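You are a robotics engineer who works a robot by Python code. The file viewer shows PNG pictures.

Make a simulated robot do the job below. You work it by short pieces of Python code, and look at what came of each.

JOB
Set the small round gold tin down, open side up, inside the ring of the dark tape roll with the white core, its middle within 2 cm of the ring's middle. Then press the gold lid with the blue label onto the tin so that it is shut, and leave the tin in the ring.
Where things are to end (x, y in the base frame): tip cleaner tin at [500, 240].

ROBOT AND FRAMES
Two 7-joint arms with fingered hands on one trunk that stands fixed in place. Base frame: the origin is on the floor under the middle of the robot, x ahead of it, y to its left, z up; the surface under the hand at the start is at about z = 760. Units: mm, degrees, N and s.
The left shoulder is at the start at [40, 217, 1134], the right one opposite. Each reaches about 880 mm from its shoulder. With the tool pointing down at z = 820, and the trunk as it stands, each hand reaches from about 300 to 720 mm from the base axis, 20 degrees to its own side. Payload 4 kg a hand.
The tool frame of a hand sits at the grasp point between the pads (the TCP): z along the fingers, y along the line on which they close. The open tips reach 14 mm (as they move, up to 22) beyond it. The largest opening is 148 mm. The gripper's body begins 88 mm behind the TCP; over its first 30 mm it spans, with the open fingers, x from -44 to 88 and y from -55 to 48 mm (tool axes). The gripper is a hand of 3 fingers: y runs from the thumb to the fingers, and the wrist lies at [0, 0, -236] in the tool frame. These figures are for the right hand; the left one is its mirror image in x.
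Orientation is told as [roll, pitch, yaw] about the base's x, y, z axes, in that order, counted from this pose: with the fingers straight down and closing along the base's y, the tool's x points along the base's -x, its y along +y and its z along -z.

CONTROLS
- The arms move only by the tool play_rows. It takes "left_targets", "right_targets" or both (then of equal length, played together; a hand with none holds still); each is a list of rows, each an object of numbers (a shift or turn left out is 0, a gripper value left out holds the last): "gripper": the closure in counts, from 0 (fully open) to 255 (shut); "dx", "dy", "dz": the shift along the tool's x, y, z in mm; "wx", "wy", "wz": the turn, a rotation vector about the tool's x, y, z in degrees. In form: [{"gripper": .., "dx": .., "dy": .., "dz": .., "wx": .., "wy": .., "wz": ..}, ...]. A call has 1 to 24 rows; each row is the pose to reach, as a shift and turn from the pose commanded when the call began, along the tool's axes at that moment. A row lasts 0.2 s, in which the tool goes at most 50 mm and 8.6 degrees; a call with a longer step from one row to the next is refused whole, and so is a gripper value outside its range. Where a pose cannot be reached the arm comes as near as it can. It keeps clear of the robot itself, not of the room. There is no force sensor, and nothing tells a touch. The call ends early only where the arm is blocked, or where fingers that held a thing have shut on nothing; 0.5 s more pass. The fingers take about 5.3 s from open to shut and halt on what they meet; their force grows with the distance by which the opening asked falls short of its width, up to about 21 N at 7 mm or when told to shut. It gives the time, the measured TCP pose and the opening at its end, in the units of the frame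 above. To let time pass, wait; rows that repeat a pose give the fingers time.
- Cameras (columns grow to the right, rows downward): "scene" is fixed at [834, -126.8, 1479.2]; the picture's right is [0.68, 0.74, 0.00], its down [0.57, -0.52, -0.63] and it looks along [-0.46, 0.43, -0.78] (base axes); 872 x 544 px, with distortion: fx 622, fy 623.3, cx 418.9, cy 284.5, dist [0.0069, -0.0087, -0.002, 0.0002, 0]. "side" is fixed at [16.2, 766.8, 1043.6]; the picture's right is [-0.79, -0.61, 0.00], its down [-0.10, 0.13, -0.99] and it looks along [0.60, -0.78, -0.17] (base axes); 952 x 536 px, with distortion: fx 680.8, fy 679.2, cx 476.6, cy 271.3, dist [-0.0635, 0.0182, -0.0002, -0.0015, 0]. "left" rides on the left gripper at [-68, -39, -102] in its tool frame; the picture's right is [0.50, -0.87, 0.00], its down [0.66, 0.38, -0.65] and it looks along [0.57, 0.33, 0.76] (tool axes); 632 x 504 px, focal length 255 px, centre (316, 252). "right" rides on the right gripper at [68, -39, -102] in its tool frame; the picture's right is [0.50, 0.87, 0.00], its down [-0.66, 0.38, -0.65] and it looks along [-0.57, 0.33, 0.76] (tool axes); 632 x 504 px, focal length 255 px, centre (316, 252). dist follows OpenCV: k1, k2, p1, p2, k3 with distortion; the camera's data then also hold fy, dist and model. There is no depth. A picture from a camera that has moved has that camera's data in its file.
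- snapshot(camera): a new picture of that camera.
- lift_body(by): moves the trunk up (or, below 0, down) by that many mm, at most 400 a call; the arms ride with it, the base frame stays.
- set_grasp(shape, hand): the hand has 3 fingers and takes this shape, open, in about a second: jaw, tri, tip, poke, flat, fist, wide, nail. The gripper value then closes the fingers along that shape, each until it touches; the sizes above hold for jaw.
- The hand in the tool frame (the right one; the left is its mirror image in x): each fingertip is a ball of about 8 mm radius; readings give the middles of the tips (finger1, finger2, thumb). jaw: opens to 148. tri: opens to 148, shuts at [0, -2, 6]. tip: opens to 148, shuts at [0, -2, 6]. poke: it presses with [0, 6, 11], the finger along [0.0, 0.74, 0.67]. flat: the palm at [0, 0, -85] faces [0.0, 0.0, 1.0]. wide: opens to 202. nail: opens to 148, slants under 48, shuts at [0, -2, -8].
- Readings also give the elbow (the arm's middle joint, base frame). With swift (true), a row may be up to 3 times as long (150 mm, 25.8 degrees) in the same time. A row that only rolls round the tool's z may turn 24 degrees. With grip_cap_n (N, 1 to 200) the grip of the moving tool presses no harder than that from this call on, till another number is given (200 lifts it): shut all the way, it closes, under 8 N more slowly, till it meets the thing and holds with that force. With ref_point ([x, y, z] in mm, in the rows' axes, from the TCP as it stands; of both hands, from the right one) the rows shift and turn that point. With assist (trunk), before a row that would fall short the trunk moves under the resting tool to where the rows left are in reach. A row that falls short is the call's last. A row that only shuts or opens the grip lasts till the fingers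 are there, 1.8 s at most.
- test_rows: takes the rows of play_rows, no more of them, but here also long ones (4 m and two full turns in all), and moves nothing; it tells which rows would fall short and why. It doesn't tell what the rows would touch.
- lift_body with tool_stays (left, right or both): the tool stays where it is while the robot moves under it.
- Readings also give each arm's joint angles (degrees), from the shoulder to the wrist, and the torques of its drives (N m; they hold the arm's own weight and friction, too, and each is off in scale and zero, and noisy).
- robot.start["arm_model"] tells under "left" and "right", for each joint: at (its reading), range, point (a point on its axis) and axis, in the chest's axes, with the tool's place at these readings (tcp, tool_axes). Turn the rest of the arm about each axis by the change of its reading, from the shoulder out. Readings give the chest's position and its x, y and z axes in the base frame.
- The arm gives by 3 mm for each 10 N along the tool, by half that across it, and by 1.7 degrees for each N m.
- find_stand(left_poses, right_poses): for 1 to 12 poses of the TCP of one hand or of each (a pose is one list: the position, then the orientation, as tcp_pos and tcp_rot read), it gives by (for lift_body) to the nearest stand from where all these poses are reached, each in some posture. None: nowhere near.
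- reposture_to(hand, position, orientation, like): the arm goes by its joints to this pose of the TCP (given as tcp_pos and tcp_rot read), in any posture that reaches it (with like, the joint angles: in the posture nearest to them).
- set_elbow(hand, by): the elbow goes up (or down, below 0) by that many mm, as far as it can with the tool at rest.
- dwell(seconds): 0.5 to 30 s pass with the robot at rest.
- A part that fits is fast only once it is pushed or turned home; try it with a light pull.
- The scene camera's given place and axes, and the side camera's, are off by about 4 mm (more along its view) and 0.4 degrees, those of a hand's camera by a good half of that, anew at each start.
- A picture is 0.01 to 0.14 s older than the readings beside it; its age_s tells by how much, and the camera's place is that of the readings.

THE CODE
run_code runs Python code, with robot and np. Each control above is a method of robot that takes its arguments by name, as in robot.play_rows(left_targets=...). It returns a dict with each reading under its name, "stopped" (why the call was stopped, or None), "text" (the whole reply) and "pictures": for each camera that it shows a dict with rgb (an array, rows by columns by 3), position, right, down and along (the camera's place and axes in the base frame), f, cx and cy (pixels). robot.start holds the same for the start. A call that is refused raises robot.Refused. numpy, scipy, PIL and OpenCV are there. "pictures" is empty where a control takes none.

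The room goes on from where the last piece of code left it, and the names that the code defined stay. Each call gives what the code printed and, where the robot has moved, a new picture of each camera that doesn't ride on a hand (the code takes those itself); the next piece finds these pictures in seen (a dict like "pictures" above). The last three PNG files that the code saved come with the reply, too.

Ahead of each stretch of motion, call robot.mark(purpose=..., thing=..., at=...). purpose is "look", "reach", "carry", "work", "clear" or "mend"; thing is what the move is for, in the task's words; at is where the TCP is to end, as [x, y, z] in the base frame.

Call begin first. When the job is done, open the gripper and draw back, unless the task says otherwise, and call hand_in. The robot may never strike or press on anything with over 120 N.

Request:
begin()

```text
The code runs in /workdir/runs/start0.
time: 0.0
left_tcp_pos: [443.4, 443.7, 1052.8]
left_tcp_rot: [-0.1, 0.0, 0.0]
left_finger_gap: 148.1
left_shape: jaw
left_fingertips: [[-71.3, 40.9, 5.7], [71.1, 41.3, 6.9], [0.3, -81.6, 6.6]]
left_joint angles: [-23.0, 134.7, 10.3, 94.9, -73.3, 84.3, -103.0]
left_joint torques: [9.22, 10.35, 5.97, -5.51, 0.23, -0.11, -0.03]
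left_elbow: [169.4, 471.9, 1363.4]
right_tcp_pos: [518.7, -62.7, 1017.3]
right_tcp_rot: [0.0, 0.1, 0.1]
right_finger_gap: 148.1
right_shape: jaw
right_fingertips: [[71.5, 40.5, 5.8], [-70.7, 41.3, 6.3], [-0.1, -82.5, 6.4]]
right_joint angles: [105.9, 19.3, -92.4, 87.0, -113.3, 114.6, 119.9]
right_joint torques: [15.69, 1.7, 9.38, -0.55, -0.13, -0.2, 0.37]
right_elbow: [379.7, -310.2, 1229.1]
trunk travel left (down, up): [-305.0, 201.0]
chest position: [5.5, 1.2, 1133.5]
chest axes: [[1.0, -0.0002, -0.0043], [0.0002, 1.0, -0.0014], [0.0043, 0.0014, 1.0]]
at 0 s; pictures: scene, side
```

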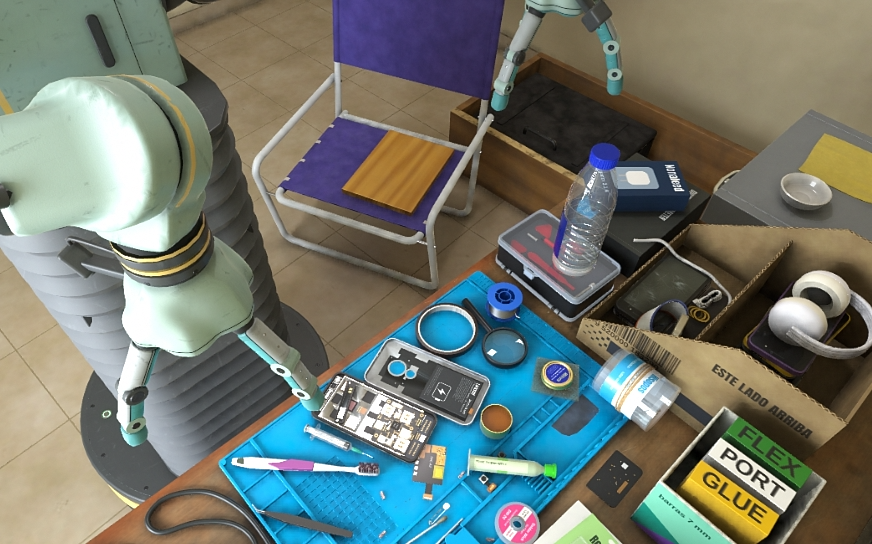

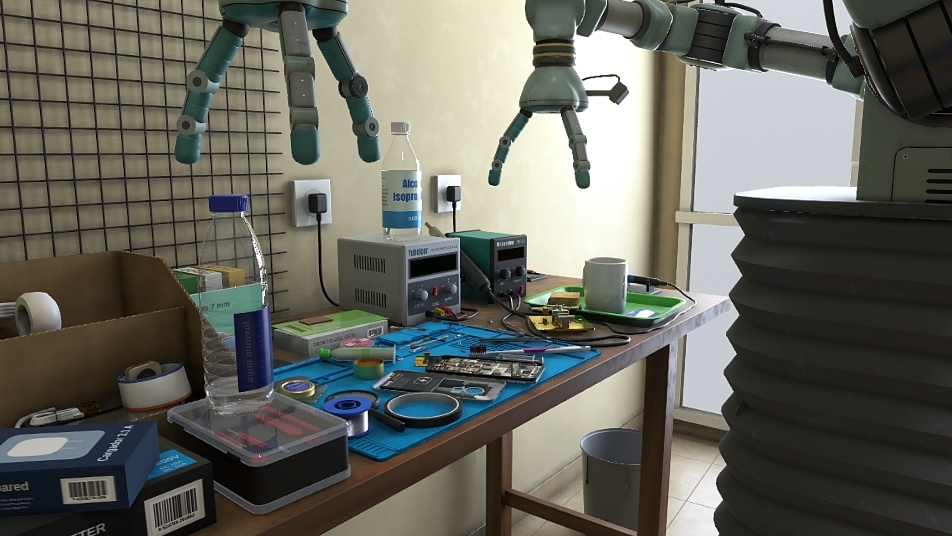

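```python
from PIL import Image
import cv2, json
print(robot.start.keys())
P=robot.start['pictures']
for k,v in P.items(): print(k,{a:b for a,b in v.items() if a!='rgb'})
def crop(p,box,s,name):
    im=Image.fromarray(p['rgb']).crop(box); im=im.resize((im.width*s,im.height*s),Image.BICUBIC); im.save(name)
crop(P['scene'],(400,260,620,460),5,'a.png')
crop(P['side'],(250,330,500,460),5,'b.png')
L=robot.snapshot(camera='left'); Rr=robot.snapshot(camera='right')
print(L['text'])
Image.fromarray(np.hstack([L['pictures']['left']['rgb'],Rr['pictures']['right']['rgb']])).save('c.png')
print(json.dumps(robot.start['arm_model'],default=str))
```

```text
dict_keys(['stopped', 'text', 'time', 'left_tcp_pos', 'left_tcp_rot', 'left_finger_gap', 'left_shape', 'left_fingertips', 'left_joint angles', 'left_joint torques', 'left_elbow', 'right_tcp_pos', 'right_tcp_rot', 'right_finger_gap', 'right_shape', 'right_fingertips', 'right_joint angles', 'right_joint torques', 'right_elbow', 'trunk travel left (down, up)', 'chest position', 'chest axes', 'pictures', 'arm_model'])
scene {'position': array([ 834. , -126.8, 1479.2]), 'right': array([0.6755, 0.7373, 0.    ]), 'down': array([ 0.5727, -0.5247, -0.6298]), 'along': array([-0.4644,  0.4255, -0.7767]), 'f': 622.0, 'cx': 418.9, 'cy': 284.5, 'fy': 623.3, 'dist': array([ 0.0069, -0.0087, -0.002 ,  0.0002,  0.    ]), 'model': 'radial', 'age_s': 0.037}
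right {'position': array([ 450.9, -102.1, 1119.7]), 'right': array([-0.4998,  0.8661, -0.0016]), 'down': array([0.656 , 0.3797, 0.6523]), 'along': array([ 0.5656,  0.325 , -0.758 ]), 'f': 254.7, 'cx': 316.0, 'cy': 252.0, 'age_s': 0.018}
left {'position': array([ 509.6,  403.9, 1157.5]), 'right': array([-0.5005, -0.8658,  0.0017]), 'down': array([-0.6541,  0.3794,  0.6544]), 'along': array([-0.5672,  0.3264, -0.7562]), 'f': 254.7, 'cx': 316.0, 'cy': 252.0, 'age_s': 0.021}
side {'position': array([  16.2,  766.8, 1043.6]), 'right': array([-0.7914, -0.6113,  0.    ]), 'down': array([-0.104 ,  0.1346, -0.9854]), 'along': array([ 0.6024, -0.7798, -0.1701]), 'f': 680.8, 'cx': 476.6, 'cy': 271.3, 'fy': 679.2, 'dist': array([-0.0635,  0.0182, -0.0002, -0.0015,  0.    ]), 'model': 'radial', 'age_s': 0.02}
taken
{"left": {"at": [-22.98, 134.72, 10.27, 94.91, -73.29, 84.27, -103.01], "range": [[-66.0, 170.0], [-23.0, 147.0], [-147.0, 147.0], [2.0, 144.0], [-164.0, 164.0], [-164.0, 164.0], [-172.0, 172.0]], "point": [[35.1, 144.9, 1.2], [35.1, 215.0, 1.3], [64.9, 292.8, 72.5], [163.2, 470.5, 230.7], [256.4, 474.9, 221.2], [432.0, 439.9, 161.1], [432.4, 440.0, 106.1]], "axis": [[0.0, -1.0, -0.0014], [0.9223, 0.0005, -0.3865], [-0.2719, -0.7097, -0.6499], [-0.1058, 0.6933, -0.7128], [-0.9297, 0.1854, 0.3182], [-0.1988, 0.8429, 0.5001], [-0.0077, -0.0017, 1.0]], "slides": [false, false, false, false, false, false, false], "tcp": [433.8, 440.3, -74.6], "tool_axes": [[-1.0, 0.0001, -0.0077], [0.0001, 1.0, 0.0017], [0.0077, 0.0017, -1.0]]}, "right": {"at": [105.89, 19.31, -92.43, 87.0, -113.29, 114.56, 119.93], "range": [[-66.0, 170.0], [-23.0, 147.0], [-147.0, 147.0], [2.0, 144.0], [-164.0, 164.0], [-164.0, 164.0], [-172.0, 172.0]], "point": [[35.1, -148.0, 0.8], [35.1, -218.1, 0.7], [134.4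, -254.4, 29.4], [376.1, -310.7, 97.9], [436.2, -239.9, 111.5], [507.3, -65.4, 124.0], [507.7, -65.3, 69.0]], "axis": [[0.0, -1.0, -0.0014], [0.2779, 0.0013, -0.9606], [0.9066, -0.331, 0.2618], [-0.2642, 0.0387, 0.9637], [0.3761, 0.9242, 0.066], [-0.4278, 0.7512, -0.5028], [0.0085, 0.0014, -1.0]], "slides": [false, false, false, false, false, false, false], "tcp": [509.3, -65.0, -111.7], "tool_axes": [[-1.0, 0.0, -0.0085], [0.0, 1.0, 0.0014], [0.0085, 0.0014, -1.0]]}}
at 0 s; pictures: a.png, b.png, c.png
```

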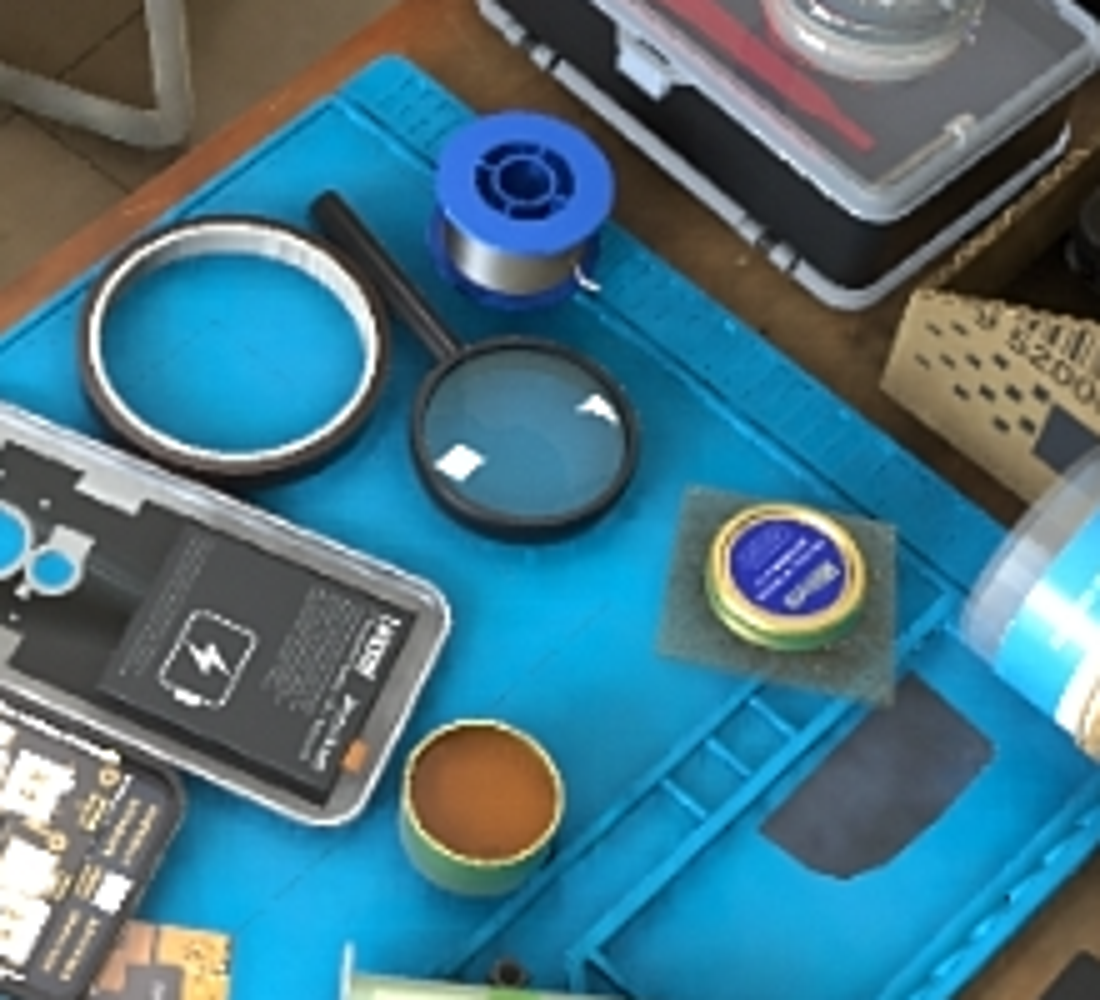

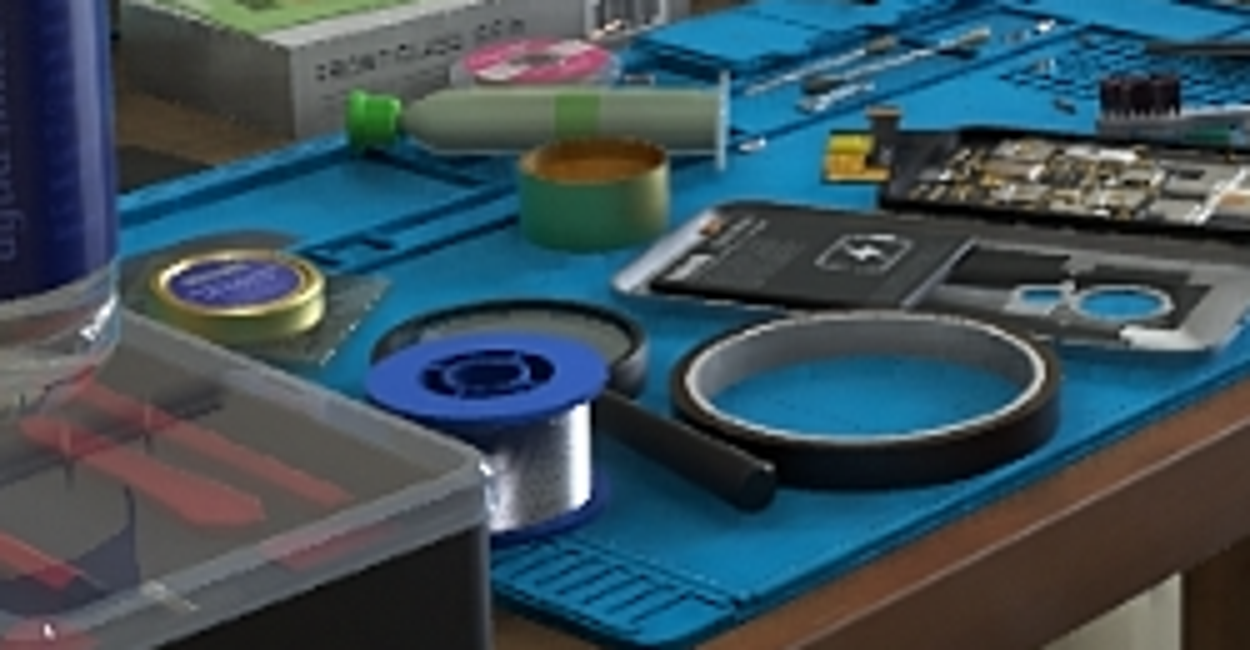

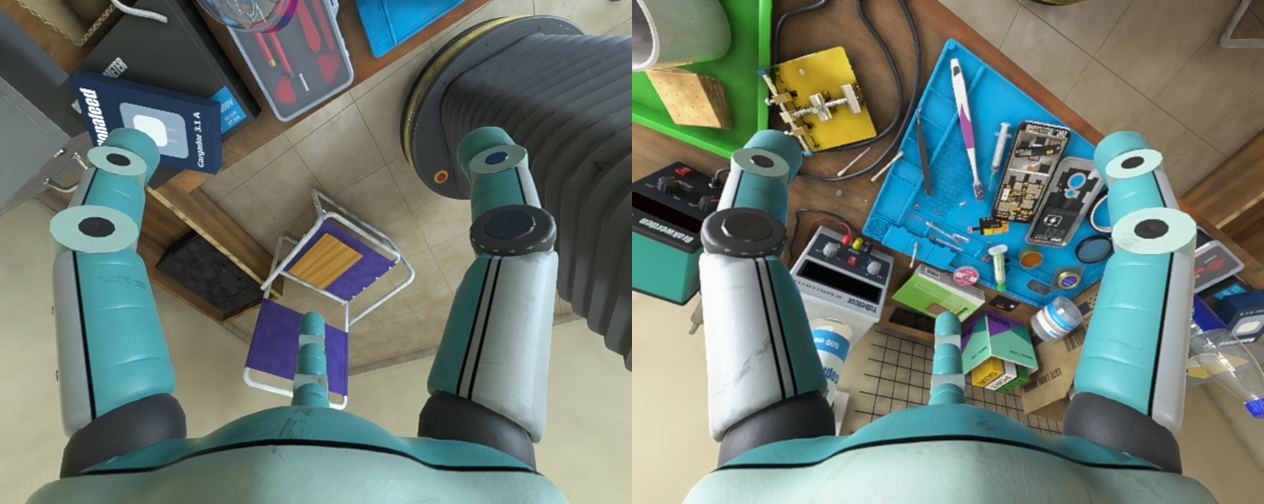

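```python
from scipy.optimize import least_squares
from scipy.spatial.transform import Rotation as Rot
from PIL import ImageDraw
def camR(p):
    M=np.array([p['right'],p['down'],p['along']],float)
    u,s,vt=np.linalg.svd(M); return u@vt
def Kd(p):
    return np.array([[p['f'],0,p['cx']],[0,p.get('fy',p['f']),p['cy']],[0,0,1]],float), np.array(p.get('dist',np.zeros(5)),float)
def proj(p,X):
    X=np.atleast_2d(np.array(X,float)); K,d=Kd(p)
    Xc=(X-p['position'])@camR(p).T
    return cv2.projectPoints(Xc,np.zeros(3),np.zeros(3),K,d)[0].reshape(-1,2)
def ray(p,uv):
    K,d=Kd(p); n=cv2.undistortPoints(np.array(uv,float).reshape(-1,1,2),K,d).reshape(-1,2)
    r=np.c_[n,np.ones(len(n))]@camR(p); return r/np.linalg.norm(r,axis=1)[:,None]
def onz(p,uv,z):
    r=ray(p,uv); t=(z-p['position'][2])/r[:,2]; return p['position']+r*t[:,None]
def tri(obs):
    A=np.zeros((3,3));b=np.zeros(3)
    for p,uv in obs:
        r=ray(p,uv)[0];M=np.eye(3)-np.outer(r,r);A+=M;b+=M@p['position']
    X=np.linalg.solve(A,b)
    return X,[np.round(proj(p,X)[0]-uv,1) for p,uv in obs]
S=P['scene'];D=P['side'];H=Rr['pictures']['right']
def ca(u,v): return np.array([400+(u+.5)/5-.5,260+(v+.5)/5-.5])
def cb(u,v): return np.array([250+(u+.5)/5-.5,330+(v+.5)/5-.5])
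for n,a,b in [('tin',(483,793),(594,161)),('lid',(786,565),(238,281)),('ring',(234,342),(865,376)),('spool',(524,181),(486,374))]:
    print(n,tri([(S,ca(*a)),(D,cb(*b))]))
crop(S,(470,350,590,450),9,'a.png')
crop(D,(270,345,400,410),9,'b.png')
crop(H,(370,190,490,310),8,'c.png')
```

```text
tin (array([638.1991879 , 185.11075987, 779.98199054]), [array([ 1.9, -0. ]), array([1.9, 0.1])])
lid (array([645.2773098 , 293.14494013, 775.57987294]), [array([ 1.5, -0.2]), array([1.6, 0.3])])
ring (array([495.81688496, 238.49984738, 771.47498402]), [array([2. , 0.1]), array([ 2.5, -0.1])])
spool (array([520.59877801, 326.05840202, 792.07165682]), [array([ 1.7, -0.1]), array([2.3, 0.2])])
at 0 s; pictures: a.png, b.png, c.png
```

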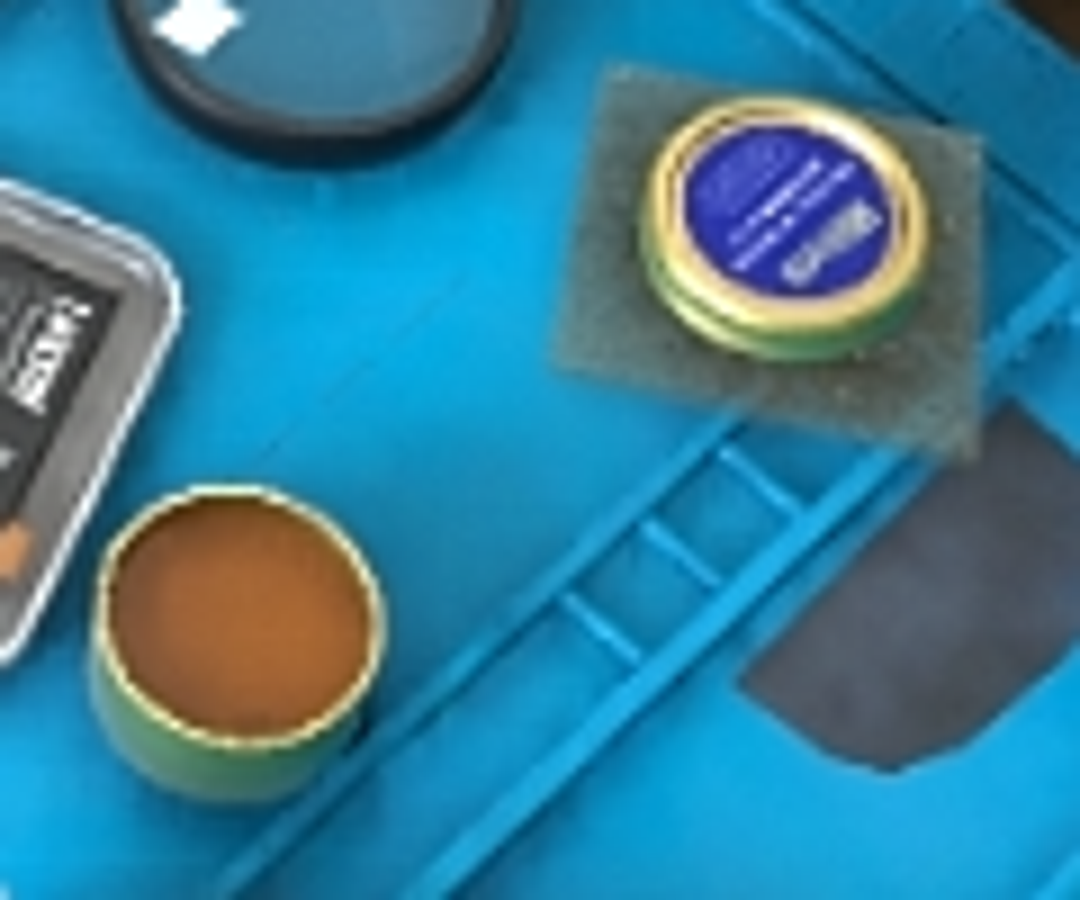

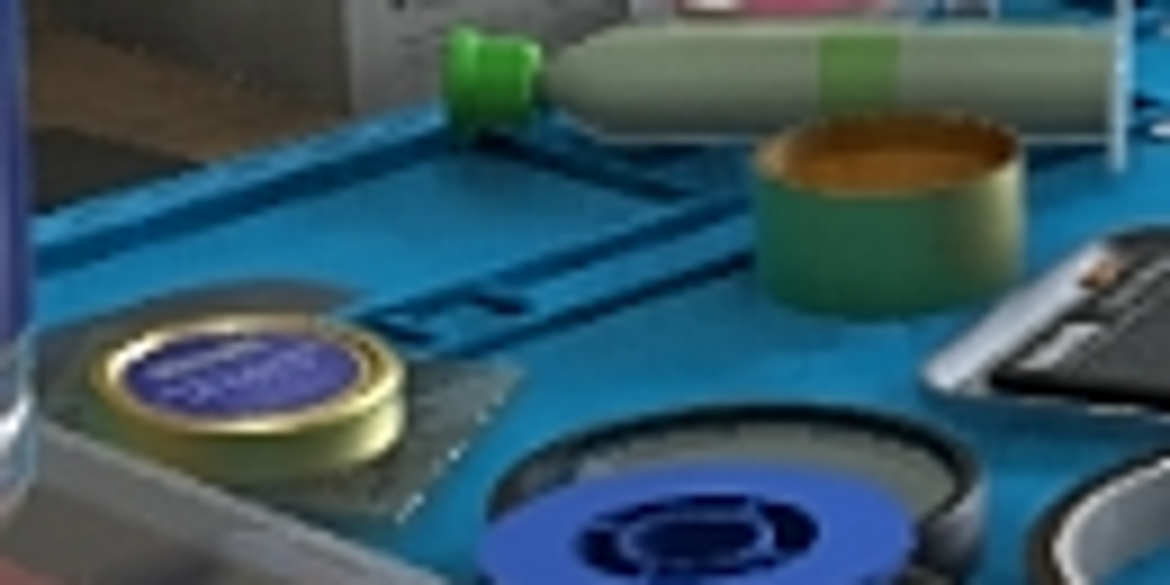

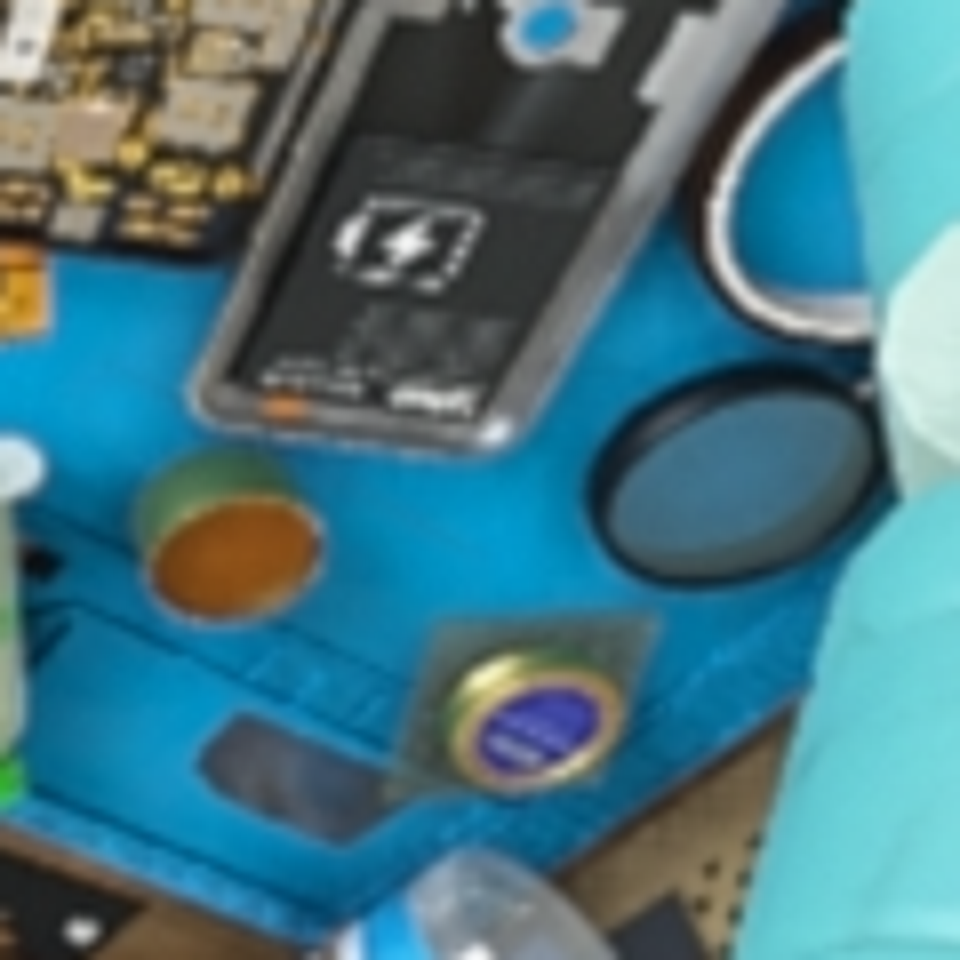

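```python
def ortho(p,z,x0,x1,y0,y1,s=3,grid=50):
    # picture: up=+x, left=+y
    xs=np.arange(x1,x0,-1/s);ys=np.arange(y1,y0,-1/s)
    X,Y=np.meshgrid(xs,ys,indexing='ij')
    uv=proj(p,np.c_[X.ravel(),Y.ravel(),np.full(X.size,z)]).reshape(*X.shape,2).astype(np.float32)
    im=Image.fromarray(cv2.remap(p['rgb'],uv[...,0],uv[...,1],cv2.INTER_CUBIC)); d=ImageDraw.Draw(im)
    if grid:
        for x in np.arange(np.ceil(x0/grid)*grid,x1,grid):
            d.line([(0,(x1-x)*s),(im.width,(x1-x)*s)],fill=(255,255,0));d.text((2,(x1-x)*s),str(int(x)),fill=(255,0,0))
        for y in np.arange(np.ceil(y0/grid)*grid,y1,grid):
            d.line([((y1-y)*s,0),((y1-y)*s,im.height)],fill=(255,255,0));d.text(((y1-y)*s+2,2),str(int(y)),fill=(255,0,0))
    return im
ortho(S,765,420,780,80,460).save('a.png')
print('cap',tri([(S,(604,152)),(D,(228,197))]))
print('bottle base',tri([(S,(574,259)),(D,(240,402))]))
crop(D,(150,0,420,200),4,'b.png')
crop(D,(470,40,650,200),5,'c.png')
def cc(u,v): return np.array([370+(u+.5)/8-.5,190+(v+.5)/8-.5])
def ca2(u,v): return np.array([470+(u+.5)/9-.5,350+(v+.5)/9-.5])
def cb2(u,v): return np.array([270+(u+.5)/9-.5,345+(v+.5)/9-.5])
for n,a,b,c in [('tin',(240,616),(888,154),(235,558)),('lid',(787,211),(245,373),(541,727)),('pad1',(611,63),None,(662,613)),('pad2',(553,364),(524,369),(441,621)),('pad3',(975,460),None,(385,803))]:
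    o=[(S,ca2(*a)),(H,cc(*c))]
    print(n,tri(o))
    if b: print('   ',tri(o+[(D,cb2(*b))]))
```

```text
cap (array([ 551.29950542,  429.13227233, 1006.83065371]), [array([ 0.6, -0.3]), array([0.8, 0.4])])
bottle base (array([552.87661622, 429.28549903, 817.56990239]), [array([ 0.4, -0.1]), array([0.6, 0.2])])
tin (array([639.80230239, 177.76221237, 787.87566052]), [array([-0.6,  1.8]), array([1.3, 0.5])])
    (array([641.14138404, 182.80154168, 780.70360962]), [array([2.4, 2.7]), array([ 1.9, -0.7]), array([ 1.7, -1.1])])
lid (array([647.94735242, 284.79589772, 782.11578544]), [array([-0.4,  1.9]), array([1.3, 0.5])])
    (array([649.03713258, 290.78106204, 775.49502267]), [array([2.4, 2.3]), array([ 1.8, -0.6]), array([ 1.7, -1. ])])
pad1 (array([611.44171983, 291.15425594, 771.90684193]), [array([-0.4,  2. ]), array([1.5, 0.5])])
pad2 (array([639.01468815, 246.07398252, 773.1918908 ]), [array([-0.4,  1.7]), array([1.2, 0.4])])
    (array([640.17571311, 251.391888  , 766.91850786]), [array([2.3, 2.3]), array([ 1.7, -0.5]), array([ 1.8, -0.8])])
pad3 (array([690.10406383, 275.70250892, 778.35318594]), [array([-0.3,  1.5]), array([0.9, 0.4])])
at 0 s; pictures: a.png, b.png, c.png
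```

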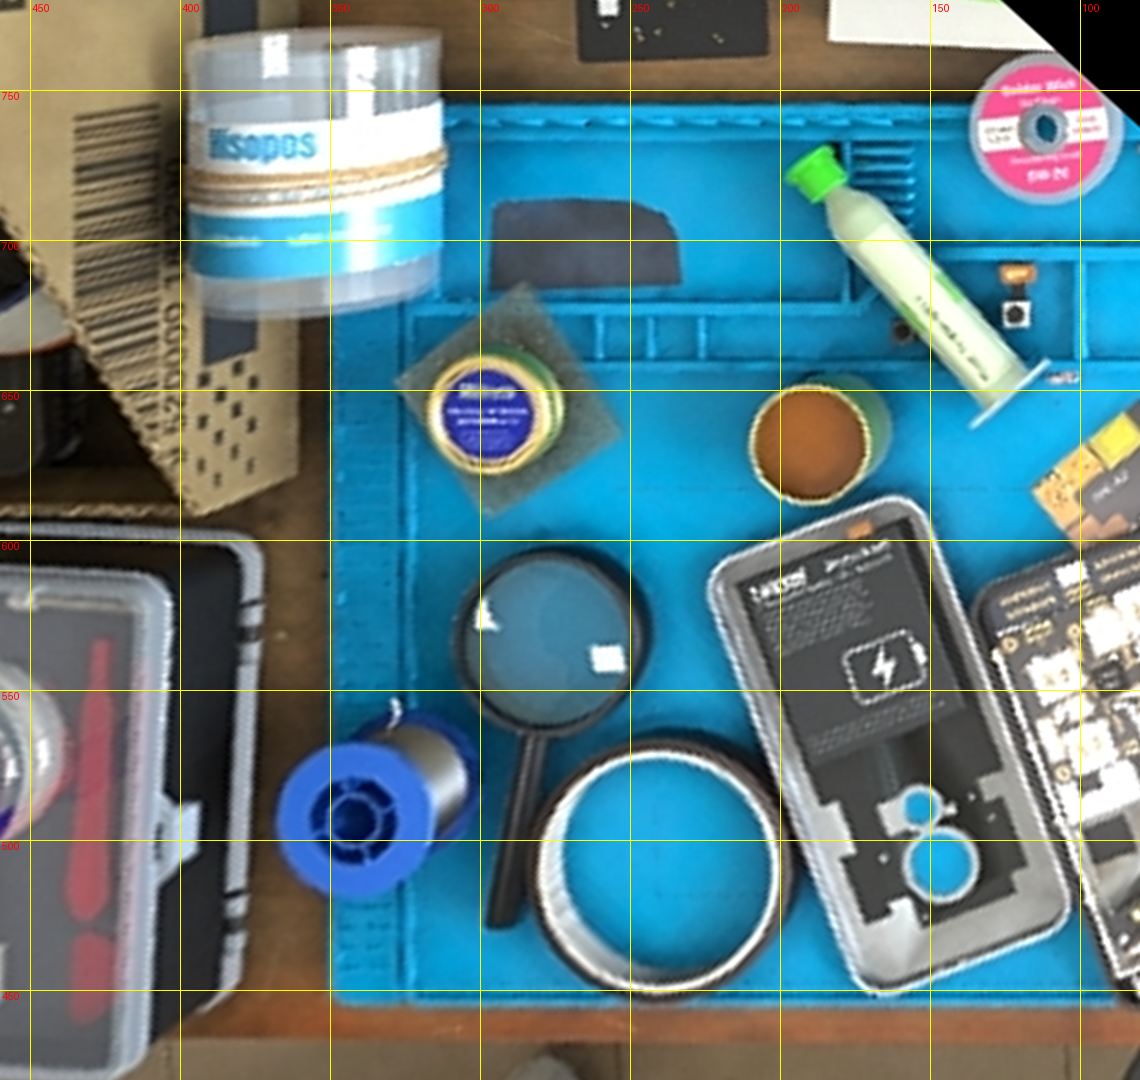

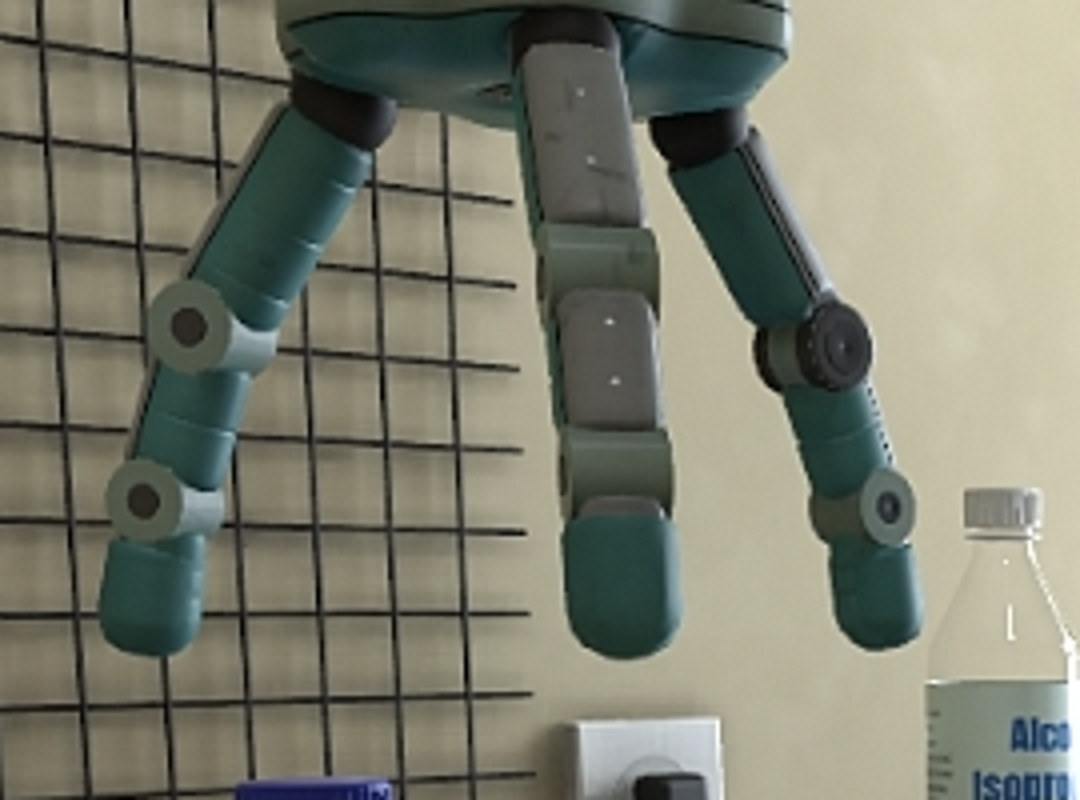

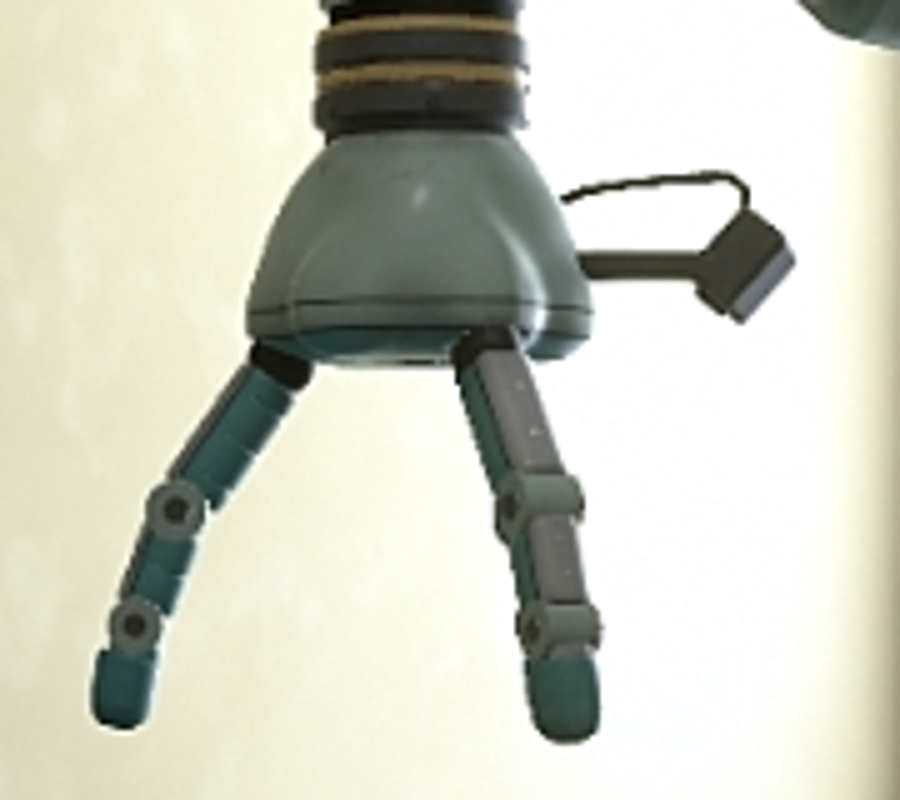

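```python
R0=np.diag([-1.,1,-1])
def RM(rpy): return Rot.from_euler('xyz',rpy,degrees=True).as_matrix()@R0
cmd={'p':np.array(robot.start['left_tcp_pos'],float),'R':RM(robot.start['left_tcp_rot'])}
def mkrows(poses):
    rows=[]
    for p,rpy,g in poses:
        d=cmd['R'].T@(np.array(p,float)-cmd['p']); w=Rot.from_matrix(cmd['R'].T@RM(rpy)).as_rotvec(degrees=True)
        r=dict(dx=d[0],dy=d[1],dz=d[2],wx=w[0],wy=w[1],wz=w[2]); r={k:float(v) for k,v in r.items()}
        if g is not None: r['gripper']=float(g)
        rows.append(r)
    return rows
def show(r):
    for k in ['stopped','time','left_tcp_pos','left_tcp_rot','left_finger_gap','left_fingertips','left_joint angles','left_joint torques','left_elbow','chest position']: print(k,r.get(k))
log=[]
def play(poses,**kw):
    r=robot.play_rows(left_targets=mkrows(poses),**kw)
    cmd['p']=np.array(poses[-1][0],float);cmd['R']=RM(poses[-1][1]); log.append((cmd['p'].copy(),r))
    print('cmd',cmd['p'].round(1)); show(r)
    if r['stopped']: print(r['text'])
    return r
Y=[0,0,-12]
t=robot.test_rows(left_targets=mkrows([([520,310,1030],Y,None),([640,182,850],Y,None),([640,182,778],Y,None),([498,238,820],Y,None),([498,238,778],Y,None),([647,292,820],Y,None),([647,292,778],Y,None)]))
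print(t['text'])
print(robot.find_stand(left_poses=[[640,182,778,0,0,-12],[498,238,778,0,0,-12],[647,292,778,0,0,-12]])['text'])
# cardboard wall
for uv in [(580,328),(648,331),(745,353),(845,422)]:
    r=ray(S,uv)[0]; tt=(362-S['position'][1])/r[1]; print(S['position']+r*tt)
```

```text
left hand would fall short: row 2, 3, 4, 5, 6, 7 (row 2: joint 1, 2 at its end (1 is at the shoulder); short by 138.0 mm and 0.0 degrees; another posture of the arm reaches the last pose; with assist the robot looks for a place from which the rows are in reach)
left fingertips at the last pose, as now bent (base frame): [[723.0, 316.0, 774.0], [584.0, 346.0, 774.0], [628.0, 211.0, 774.0]]
by: -100.0
[623.66978988 362.         787.14722118]
[705.48325403 362.         866.81661033]
[803.24101785 362.         930.39206365]
[908.9859028  362.         928.99603869]
at 0 s; pictures: scene, side
```

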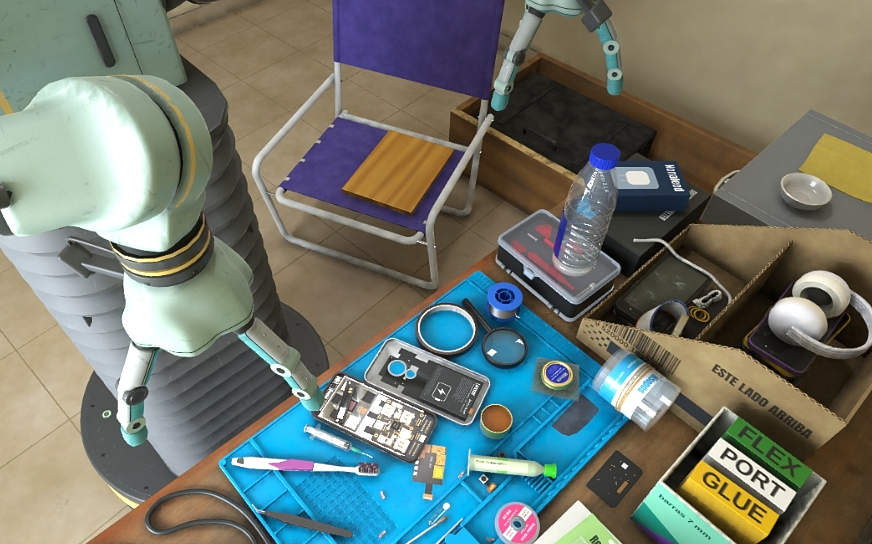

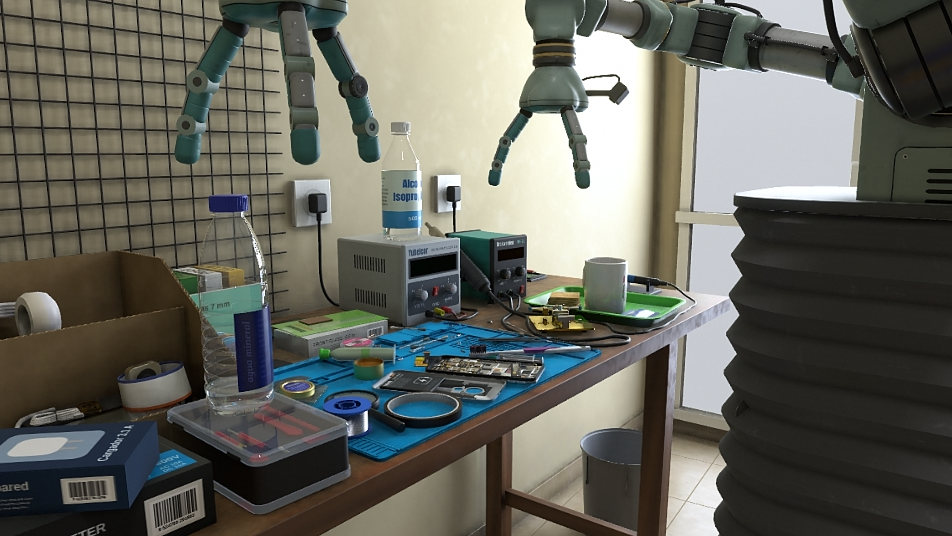

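```python
AM=robot.start['arm_model']
chest=np.array(robot.start['chest position']);CA=np.array(robot.start['chest axes']).T
def fk(hand,q,dz=0):
    m=AM[hand];R=np.eye(3);t=np.zeros(3);pts=[]
    for i in range(7):
        a=np.array(m['axis'][i]);a/=np.linalg.norm(a);p=np.array(m['point'][i])
        pts.append(R@p+t)
        Ri=Rot.from_rotvec(a*np.radians(q[i]-m['at'][i])).as_matrix()
        t=t+R@(p-Ri@p);R=R@Ri
    tcp=R@np.array(m['tcp'])+t; Rt=R@np.array(m['tool_axes']).T
    c=chest+[0,0,dz]
    return CA@tcp+c,CA@Rt,np.array(pts)@CA.T+c
def ik(hand,p,rpy,q0,dz=0,w=0.01):
    rg=np.array(AM[hand]['range']);Rt=RM(rpy)
    def f(q):
        a,b,_=fk(hand,q,dz)
        return np.r_[a-p,3*Rot.from_matrix(b.T@Rt).as_rotvec(degrees=True),w*(q-q0)]
    s=least_squares(f,np.clip(q0,rg[:,0]+1,rg[:,1]-1),bounds=(rg[:,0],rg[:,1]))
    return s.x,np.linalg.norm(s.fun[:6])
rng=np.random.default_rng(0)
for hand in ['left','right']:
  for p in ([640,182,778],[647,292,778]):
    print(hand,p)
    rg=np.array(AM[hand]['range'])
    for k in range(8):
        q0=np.array(AM[hand]['at']) if k==0 else rng.uniform(rg[:,0],rg[:,1])
        q,e=ik(hand,np.array(p,float),Y,q0)
        print(q.round(0),round(e,1),fk(hand,q)[2][3].round(0))
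pr=np.array(robot.start['right_tcp_pos']);Rr0=RM(robot.start['right_tcp_rot'])
def rrows(poses):
    out=[]
    for p,rpy in poses:
        d=Rr0.T@(np.array(p,float)-pr);w=Rot.from_matrix(Rr0.T@RM(rpy)).as_rotvec(degrees=True)
        out.append({k:float(v) for k,v in zip(['dx','dy','dz','wx','wy','wz'],np.r_[d,w])})
    return out
print(robot.test_rows(right_targets=rrows([([640,182,850],Y),([640,182,778],Y),([498,238,820],Y),([498,238,778],Y),([647,292,820],Y),([647,292,778],Y)]))['text'])
print(robot.find_stand(right_poses=[[640,182,778,0,0,-12],[498,238,778,0,0,-12],[647,292,778,0,0,-12]])['text'])
```

```text
left [640, 182, 778]
[-66. 147.  33.  96. -82.  31. -61.] 115.2 [ 339.  401. 1239.]
[  96.    8. -147.   48.  157.  -67.  118.] 0.0 [ 405.  253. 1147.]
[ 170.  119.  147.  118. -164.   14.  -44.] 316.3 [ 33. 529. 943.]
[ 89. -21. 121.  48. -89. -79.  78.] 0.0 [ 390.  107. 1114.]
[-66. 147.  33.  96. 114. -31. 134.] 115.2 [ 339.  401. 1239.]
[  71.   16.  -69.   48. -148.  108. -108.] 0.0 [ 384.  292. 1029.]
[  72.  -23.   72.   48.   76.  106. -158.] 0.1 [ 374.  100. 1037.]
[  78.   18.  -89.   48. -126.   96. -100.] 0.0 [ 391.  298. 1063.]
left [647, 292, 778]
[-66. 147.  25.  86. -69.  32. -80.] 86.6 [ 338.  405. 1237.]
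[  84.    2. -128.    2. -164. -164. -172.] 210.3 [ 402.  203. 1076.]
[  84.    2. -128.    2. -164. -164. -172.] 210.3 [ 402.  203. 1076.]
[  76.  -11.   80.   42.   73.  102. -164.] 0.0 [ 395.  177. 1049.]
[  89.   22. -126.   42.  -84.   78. -110.] 0.0 [ 388.  330. 1112.]
[ 64. -12.  54.  60.  90. 124. 172.] 36.1 [374. 166. 990.]
[  78.   16.  -33.    2. -164.  111.  172.] 120.8 [ 394.  302. 1086.]
[ 64. -12.  54.  60.  90. 124. 172.] 36.1 [374. 166. 990.]
right [640, 182, 778]
[  77.  -23.  -90.   21. -123.   79.  125.] 53.0 [ 357.  -47. 1062.]
[170. 147. 147. 128.  26. -35. -22.] 415.8 [  10. -402.  819.]
[  77.  -23.  147.    2. -107.  -78.  -41.] 92.4 [ 369.  -89. 1034.]
[ 77. -23. -90.  21. 102. -79. -10.] 53.0 [ 357.  -47. 1062.]
[ 77. -23. -90.  21. 102. -79. -10.] 53.0 [ 357.  -47. 1062.]
[  77.  -23.  -90.   21. -123.   79.  125.] 53.0 [ 357.  -47. 1062.]
[ 59. -23. -33.  41. 164. 103. 109.] 66.7 [336. -59. 986.]
[ 77. -23. 147.   2.  29.  78.  95.] 92.4 [ 369.  -89. 1034.]
right [647, 292, 778]
[  75.  -23.  -90.   31. -123.   65.  141.] 105.0 [ 354.  -47. 1050.]
[ 75. -23. -90.  31.  92. -65.  -4.] 105.0 [ 354.  -47. 1050.]
[ 75. -23. -90.  31.  92. -65.  -4.] 105.0 [ 354.  -47. 1050.]
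[ 55. -23. 147.   2. -25. -22. 172.] 258.6 [307. -89. 917.]
[  84.  -23. -147.   24. -164.  -50.  -53.] 141.0 [ 366.  -59. 1073.]
[170. 147. 141. 129.  22. -31. -19.] 488.9 [   9. -400.  819.]
[-66. 147.  53. 113. -90.  18. 172.] 404.3 [ 340. -396. 1248.]
[  75.  -23.  -90.   31. -123.   65.  141.] 105.0 [ 354.  -47. 1050.]
right hand would fall short: row 1, 2, 3, 4, 5, 6 (row 1: joint 2 at its end (1 is at the shoulder); short by 100.0 mm and 3.0 degrees; no clear posture reaches the last pose from here; with assist the robot looks for a place from which the rows are in reach)
right fingertips at the last pose, as now bent (base frame): [[586.0, 346.0, 773.0], [724.0, 316.0, 773.0], [629.0, 211.0, 773.0]]
by: None
at 0 s; pictures: scene, side
```

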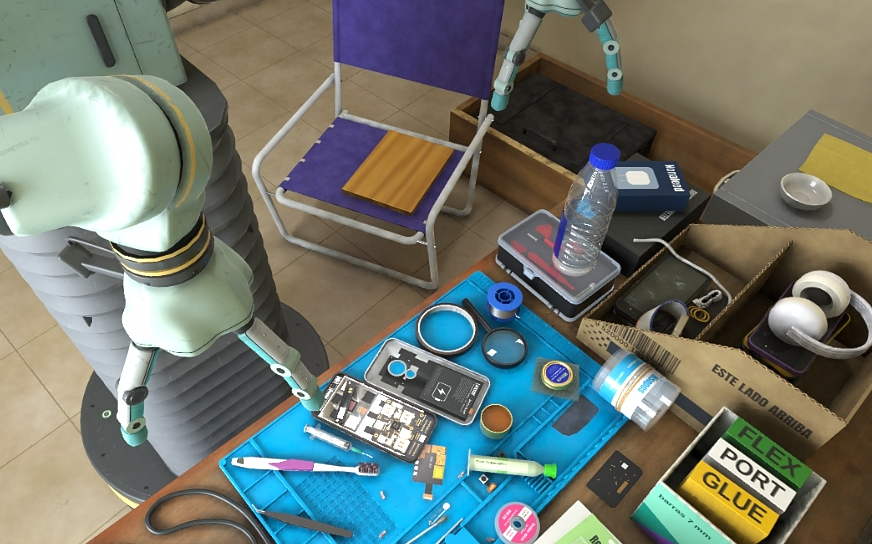

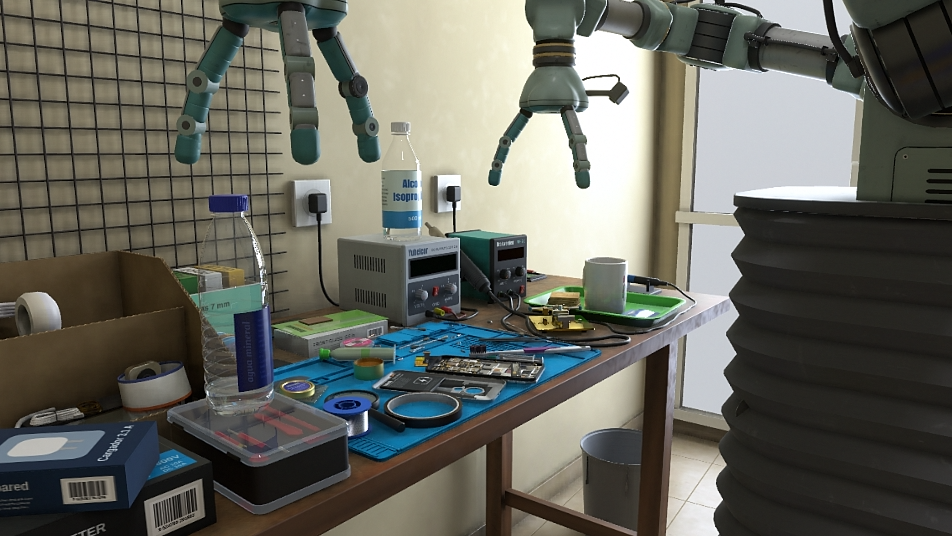

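```python
qs=np.array(AM['left']['at'])
tips0=np.array([[-71,41,6],[71,41,6],[0,-82,6],[-68,-39,-102]])
def sim(q1,verbose=False):
    mind=1e9;dev=0;p0=fk('left',qs)[0];p1=fk('left',q1)[0];u=(p1-p0)/np.linalg.norm(p1-p0);ln=0;pp=p0;mt=0
    for s in np.linspace(0,1,41):
        q=qs+(q1-qs)*s;p,R,pts=fk('left',q)
        T=tips0@R.T+p
        for x in T:
            c=np.array([552,429,min(x[2],1007)]);mind=min(mind,np.linalg.norm(x-c))
        dev=max(dev,np.linalg.norm(np.cross(p-p0,u)));ln+=np.linalg.norm(p-pp);pp=p
        tilt=np.degrees(np.arccos(np.clip(-R[2,2],-1,1)));mt=max(mt,tilt)
        if verbose and round(s*40)%4==0: print(round(s,2),p.round(0),round(tilt),'elbow',pts[3].round(0),'wrist',pts[5].round(0))
    return round(mind),round(dev),round(ln),round(mt)
for tgt in ([520,280,1040],[560,250,980],[600,220,930],[625,200,880],[480,300,1050]):
    for q0 in ([85,25,-80,70,-130,110,-110],[100,25,-100,70,-110,100,-110],[110,25,-120,70,-90,90,-110]):
        q,e=ik('left',np.array(tgt,float),Y,np.array(q0,float))
        print(tgt,q.round(0),round(e,1),fk('left',q)[2][3].round(0),sim(q))
```

```text
[520, 280, 1040] [ 103.   45.  -85.   89. -129.  132. -104.] 0.0 [ 313.  452. 1201.] (33, 144, 598, 26)
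[520, 280, 1040] [ 115.   44. -103.   89. -111.  116.  -97.] 0.0 [ 300.  450. 1246.] (44, 149, 605, 32)
[520, 280, 1040] [ 127.   40. -124.   89.  -93.   99.  -94.] 0.0 [ 287.  433. 1297.] (48, 160, 632, 38)
[560, 250, 980] [  95.   38.  -83.   82. -131.  125. -101.] 0.0 [ 344.  420. 1165.] (21, 186, 665, 26)
[560, 250, 980] [ 106.   38. -102.   82. -112.  109.  -94.] 0.0 [ 337.  418. 1212.] (27, 186, 667, 32)
[560, 250, 980] [ 117.   34. -123.   82.  -93.   93.  -91.] 0.0 [ 330.  401. 1264.] (34, 191, 687, 38)
[600, 220, 930] [  90.   31.  -83.   71. -132.  119. -102.] 0.0 [ 370.  376. 1137.] (6, 221, 751, 27)
[600, 220, 930] [  99.   30. -102.   71. -112.  104.  -95.] 0.0 [ 368.  375. 1181.] (15, 220, 750, 32)
[600, 220, 930] [ 109.   27. -122.   71.  -92.   89.  -92.] 0.0 [ 365.  358. 1228.] (20, 222, 764, 39)
[625, 200, 880] [  85.   25.  -83.   62. -133.  113. -102.] 0.0 [ 384.  341. 1108.] (9, 252, 822, 27)
[625, 200, 880] [  93.   24. -102.   62. -113.   99.  -96.] 0.0 [ 385.  340. 1148.] (11, 249, 820, 32)
[625, 200, 880] [ 102.   21. -121.   62.  -92.   86.  -93.] 0.0 [ 386.  325. 1189.] (15, 249, 830, 39)
[480, 300, 1050] [ 105.   51.  -84.   98. -128.  135. -103.] 0.0 [ 284.  481. 1202.] (53, 133, 540, 24)
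[480, 300, 1050] [ 118.   51. -103.   98. -112.  119.  -96.] 0.0 [ 270.  480. 1246.] (62, 137, 550, 30)
[480, 300, 1050] [ 131.   46. -125.   98.  -95.  102.  -92.] 0.0 [ 254.  464. 1300.] (70, 146, 582, 36)
at 0 s; pictures: none, as the robot has not moved
```

```python
q,e=ik('left',np.array([560,250,980.]),Y,np.array([100,25,-100,70,-110,100,-110.]))
sim(q,True)
qs0=np.array(AM['left']['at'])
for st in ([443,444,1053],[470,360,1053],[490,310,1050],[520,310,1030],[470,280,1050],[430,300,1050],[450,250,1040],[480,250,1040]):
    qs,e0=ik('left',np.array(st,float),Y,qs0)
    print('start',st,qs.round(0),round(e0,1))
    for tgt in ([560,220,1000],[600,200,950],[520,220,1000]):
        q,e=ik('left',np.array(tgt,float),Y,np.array([100,25,-100,70,-110,100,-110.]))
        print('    ',tgt,q.round(0),sim(q))
```

```text
0.0 [ 439.  441. 1056.] 0 elbow [ 170.  472. 1363.] wrist [ 438.  441. 1292.]
0.1 [ 398.  514. 1055.] 5 elbow [ 107.  516. 1335.] wrist [ 382.  528. 1289.]
0.2 [ 364.  553. 1023.] 11 elbow [  63.  549. 1286.] wrist [ 337.  591. 1254.]
0.3 [348. 559. 974.] 18 elbow [  44.  571. 1226.] wrist [ 316.  625. 1198.]
0.4 [356. 536. 924.] 24 elbow [  52.  581. 1165.] wrist [ 326.  628. 1138.]
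0.5 [384. 489. 886.] 29 elbow [  86.  579. 1115.] wrist [ 363.  603. 1091.]
0.6 [422. 430. 867.] 32 elbow [ 139.  566. 1084.] wrist [ 417.  554. 1068.]
0.7 [462. 369. 870.] 30 elbow [ 200.  541. 1079.] wrist [ 474.  486. 1074.]
0.8 [499. 314. 890.] 24 elbow [ 260.  508. 1102.] wrist [ 522.  408. 1105.]
0.9 [531. 274. 927.] 14 elbow [ 309.  466. 1148.] wrist [ 551.  327. 1156.]
1.0 [560. 250. 980.] 0 elbow [ 337.  418. 1212.] wrist [ 560.  250. 1216.]
start [443, 444, 1053] [ -24.  134.   11.   94.  -74.   85. -115.] 0.0
     [560, 220, 1000] [ 108.   34. -102.   82. -111.  110.  -92.] (29, 179, 687, 34)
     [600, 200, 950] [ 101.   28. -102.   71. -112.  106.  -94.] (13, 215, 765, 34)
     [520, 220, 1000] [ 108.   39. -100.   93. -112.  111.  -85.] (53, 166, 632, 32)
start [470, 360, 1053] [ -31.  142.   20.   96.  -70.   81. -104.] 0.0
     [560, 220, 1000] [ 108.   34. -102.   82. -111.  110.  -92.] (25, 189, 755, 34)
     [600, 200, 950] [ 101.   28. -102.   71. -112.  106.  -94.] (10, 238, 837, 34)
     [520, 220, 1000] [ 108.   39. -100.   93. -112.  111.  -85.] (50, 178, 694, 33)
start [490, 310, 1050] [-35. 147.  25.  95. -67.  79. -99.] 0.0
     [560, 220, 1000] [ 108.   34. -102.   82. -111.  110.  -92.] (23, 214, 830, 34)
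     [600, 200, 950] [ 101.   28. -102.   71. -112.  106.  -94.] (12, 273, 916, 34)
     [520, 220, 1000] [ 108.   39. -100.   93. -112.  111.  -85.] (45, 206, 766, 33)
start [520, 310, 1030] [ -42.  147.   29.   89.  -70.   81. -100.] 0.0
     [560, 220, 1000] [ 108.   34. -102.   82. -111.  110.  -92.] (12, 201, 898, 34)
     [600, 200, 950] [ 101.   28. -102.   71. -112.  106.  -94.] (6, 277, 988, 34)
     [520, 220, 1000] [ 108.   39. -100.   93. -112.  111.  -85.] (38, 220, 831, 32)
start [470, 280, 1050] [-34. 147.  28. 101. -68.  78. -91.] 0.0
     [560, 220, 1000] [ 108.   34. -102.   82. -111.  110.  -92.] (22, 229, 799, 34)
     [600, 200, 950] [ 101.   28. -102.   71. -112.  106.  -94.] (4, 279, 884, 35)
     [520, 220, 1000] [ 108.   39. -100.   93. -112.  111.  -85.] (48, 209, 735, 32)
start [430, 300, 1050] [-27. 144.  23. 110. -69.  75. -90.] 0.0
     [560, 220, 1000] [ 108.   34. -102.   82. -111.  110.  -92.] (33, 193, 695, 34)
     [600, 200, 950] [ 101.   28. -102.   71. -112.  106.  -94.] (12, 235, 775, 35)
     [520, 220, 1000] [ 108.   39. -100.   93. -112.  111.  -85.] (61, 169, 635, 33)
start [450, 250, 1040] [-34. 147.  32. 108. -70.  75. -82.] 0.0
     [560, 220, 1000] [ 108.   34. -102.   82. -111.  110.  -92.] (25, 256, 776, 34)
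     [600, 200, 950] [ 101.   28. -102.   71. -112.  106.  -94.] (5, 289, 860, 34)
     [520, 220, 1000] [ 108.   39. -100.   93. -112.  111.  -85.] (53, 230, 712, 32)
start [480, 250, 1040] [-40. 147.  36. 100. -74.  80. -85.] 0.0
     [560, 220, 1000] [ 108.   34. -102.   82. -111.  110.  -92.] (21, 271, 840, 33)
     [600, 200, 950] [ 101.   28. -102.   71. -112.  106.  -94.] (11, 312, 927, 34)
     [520, 220, 1000] [ 108.   39. -100.   93. -112.  111.  -85.] (44, 248, 774, 32)
at 0 s; pictures: none, as the robot has not moved
```

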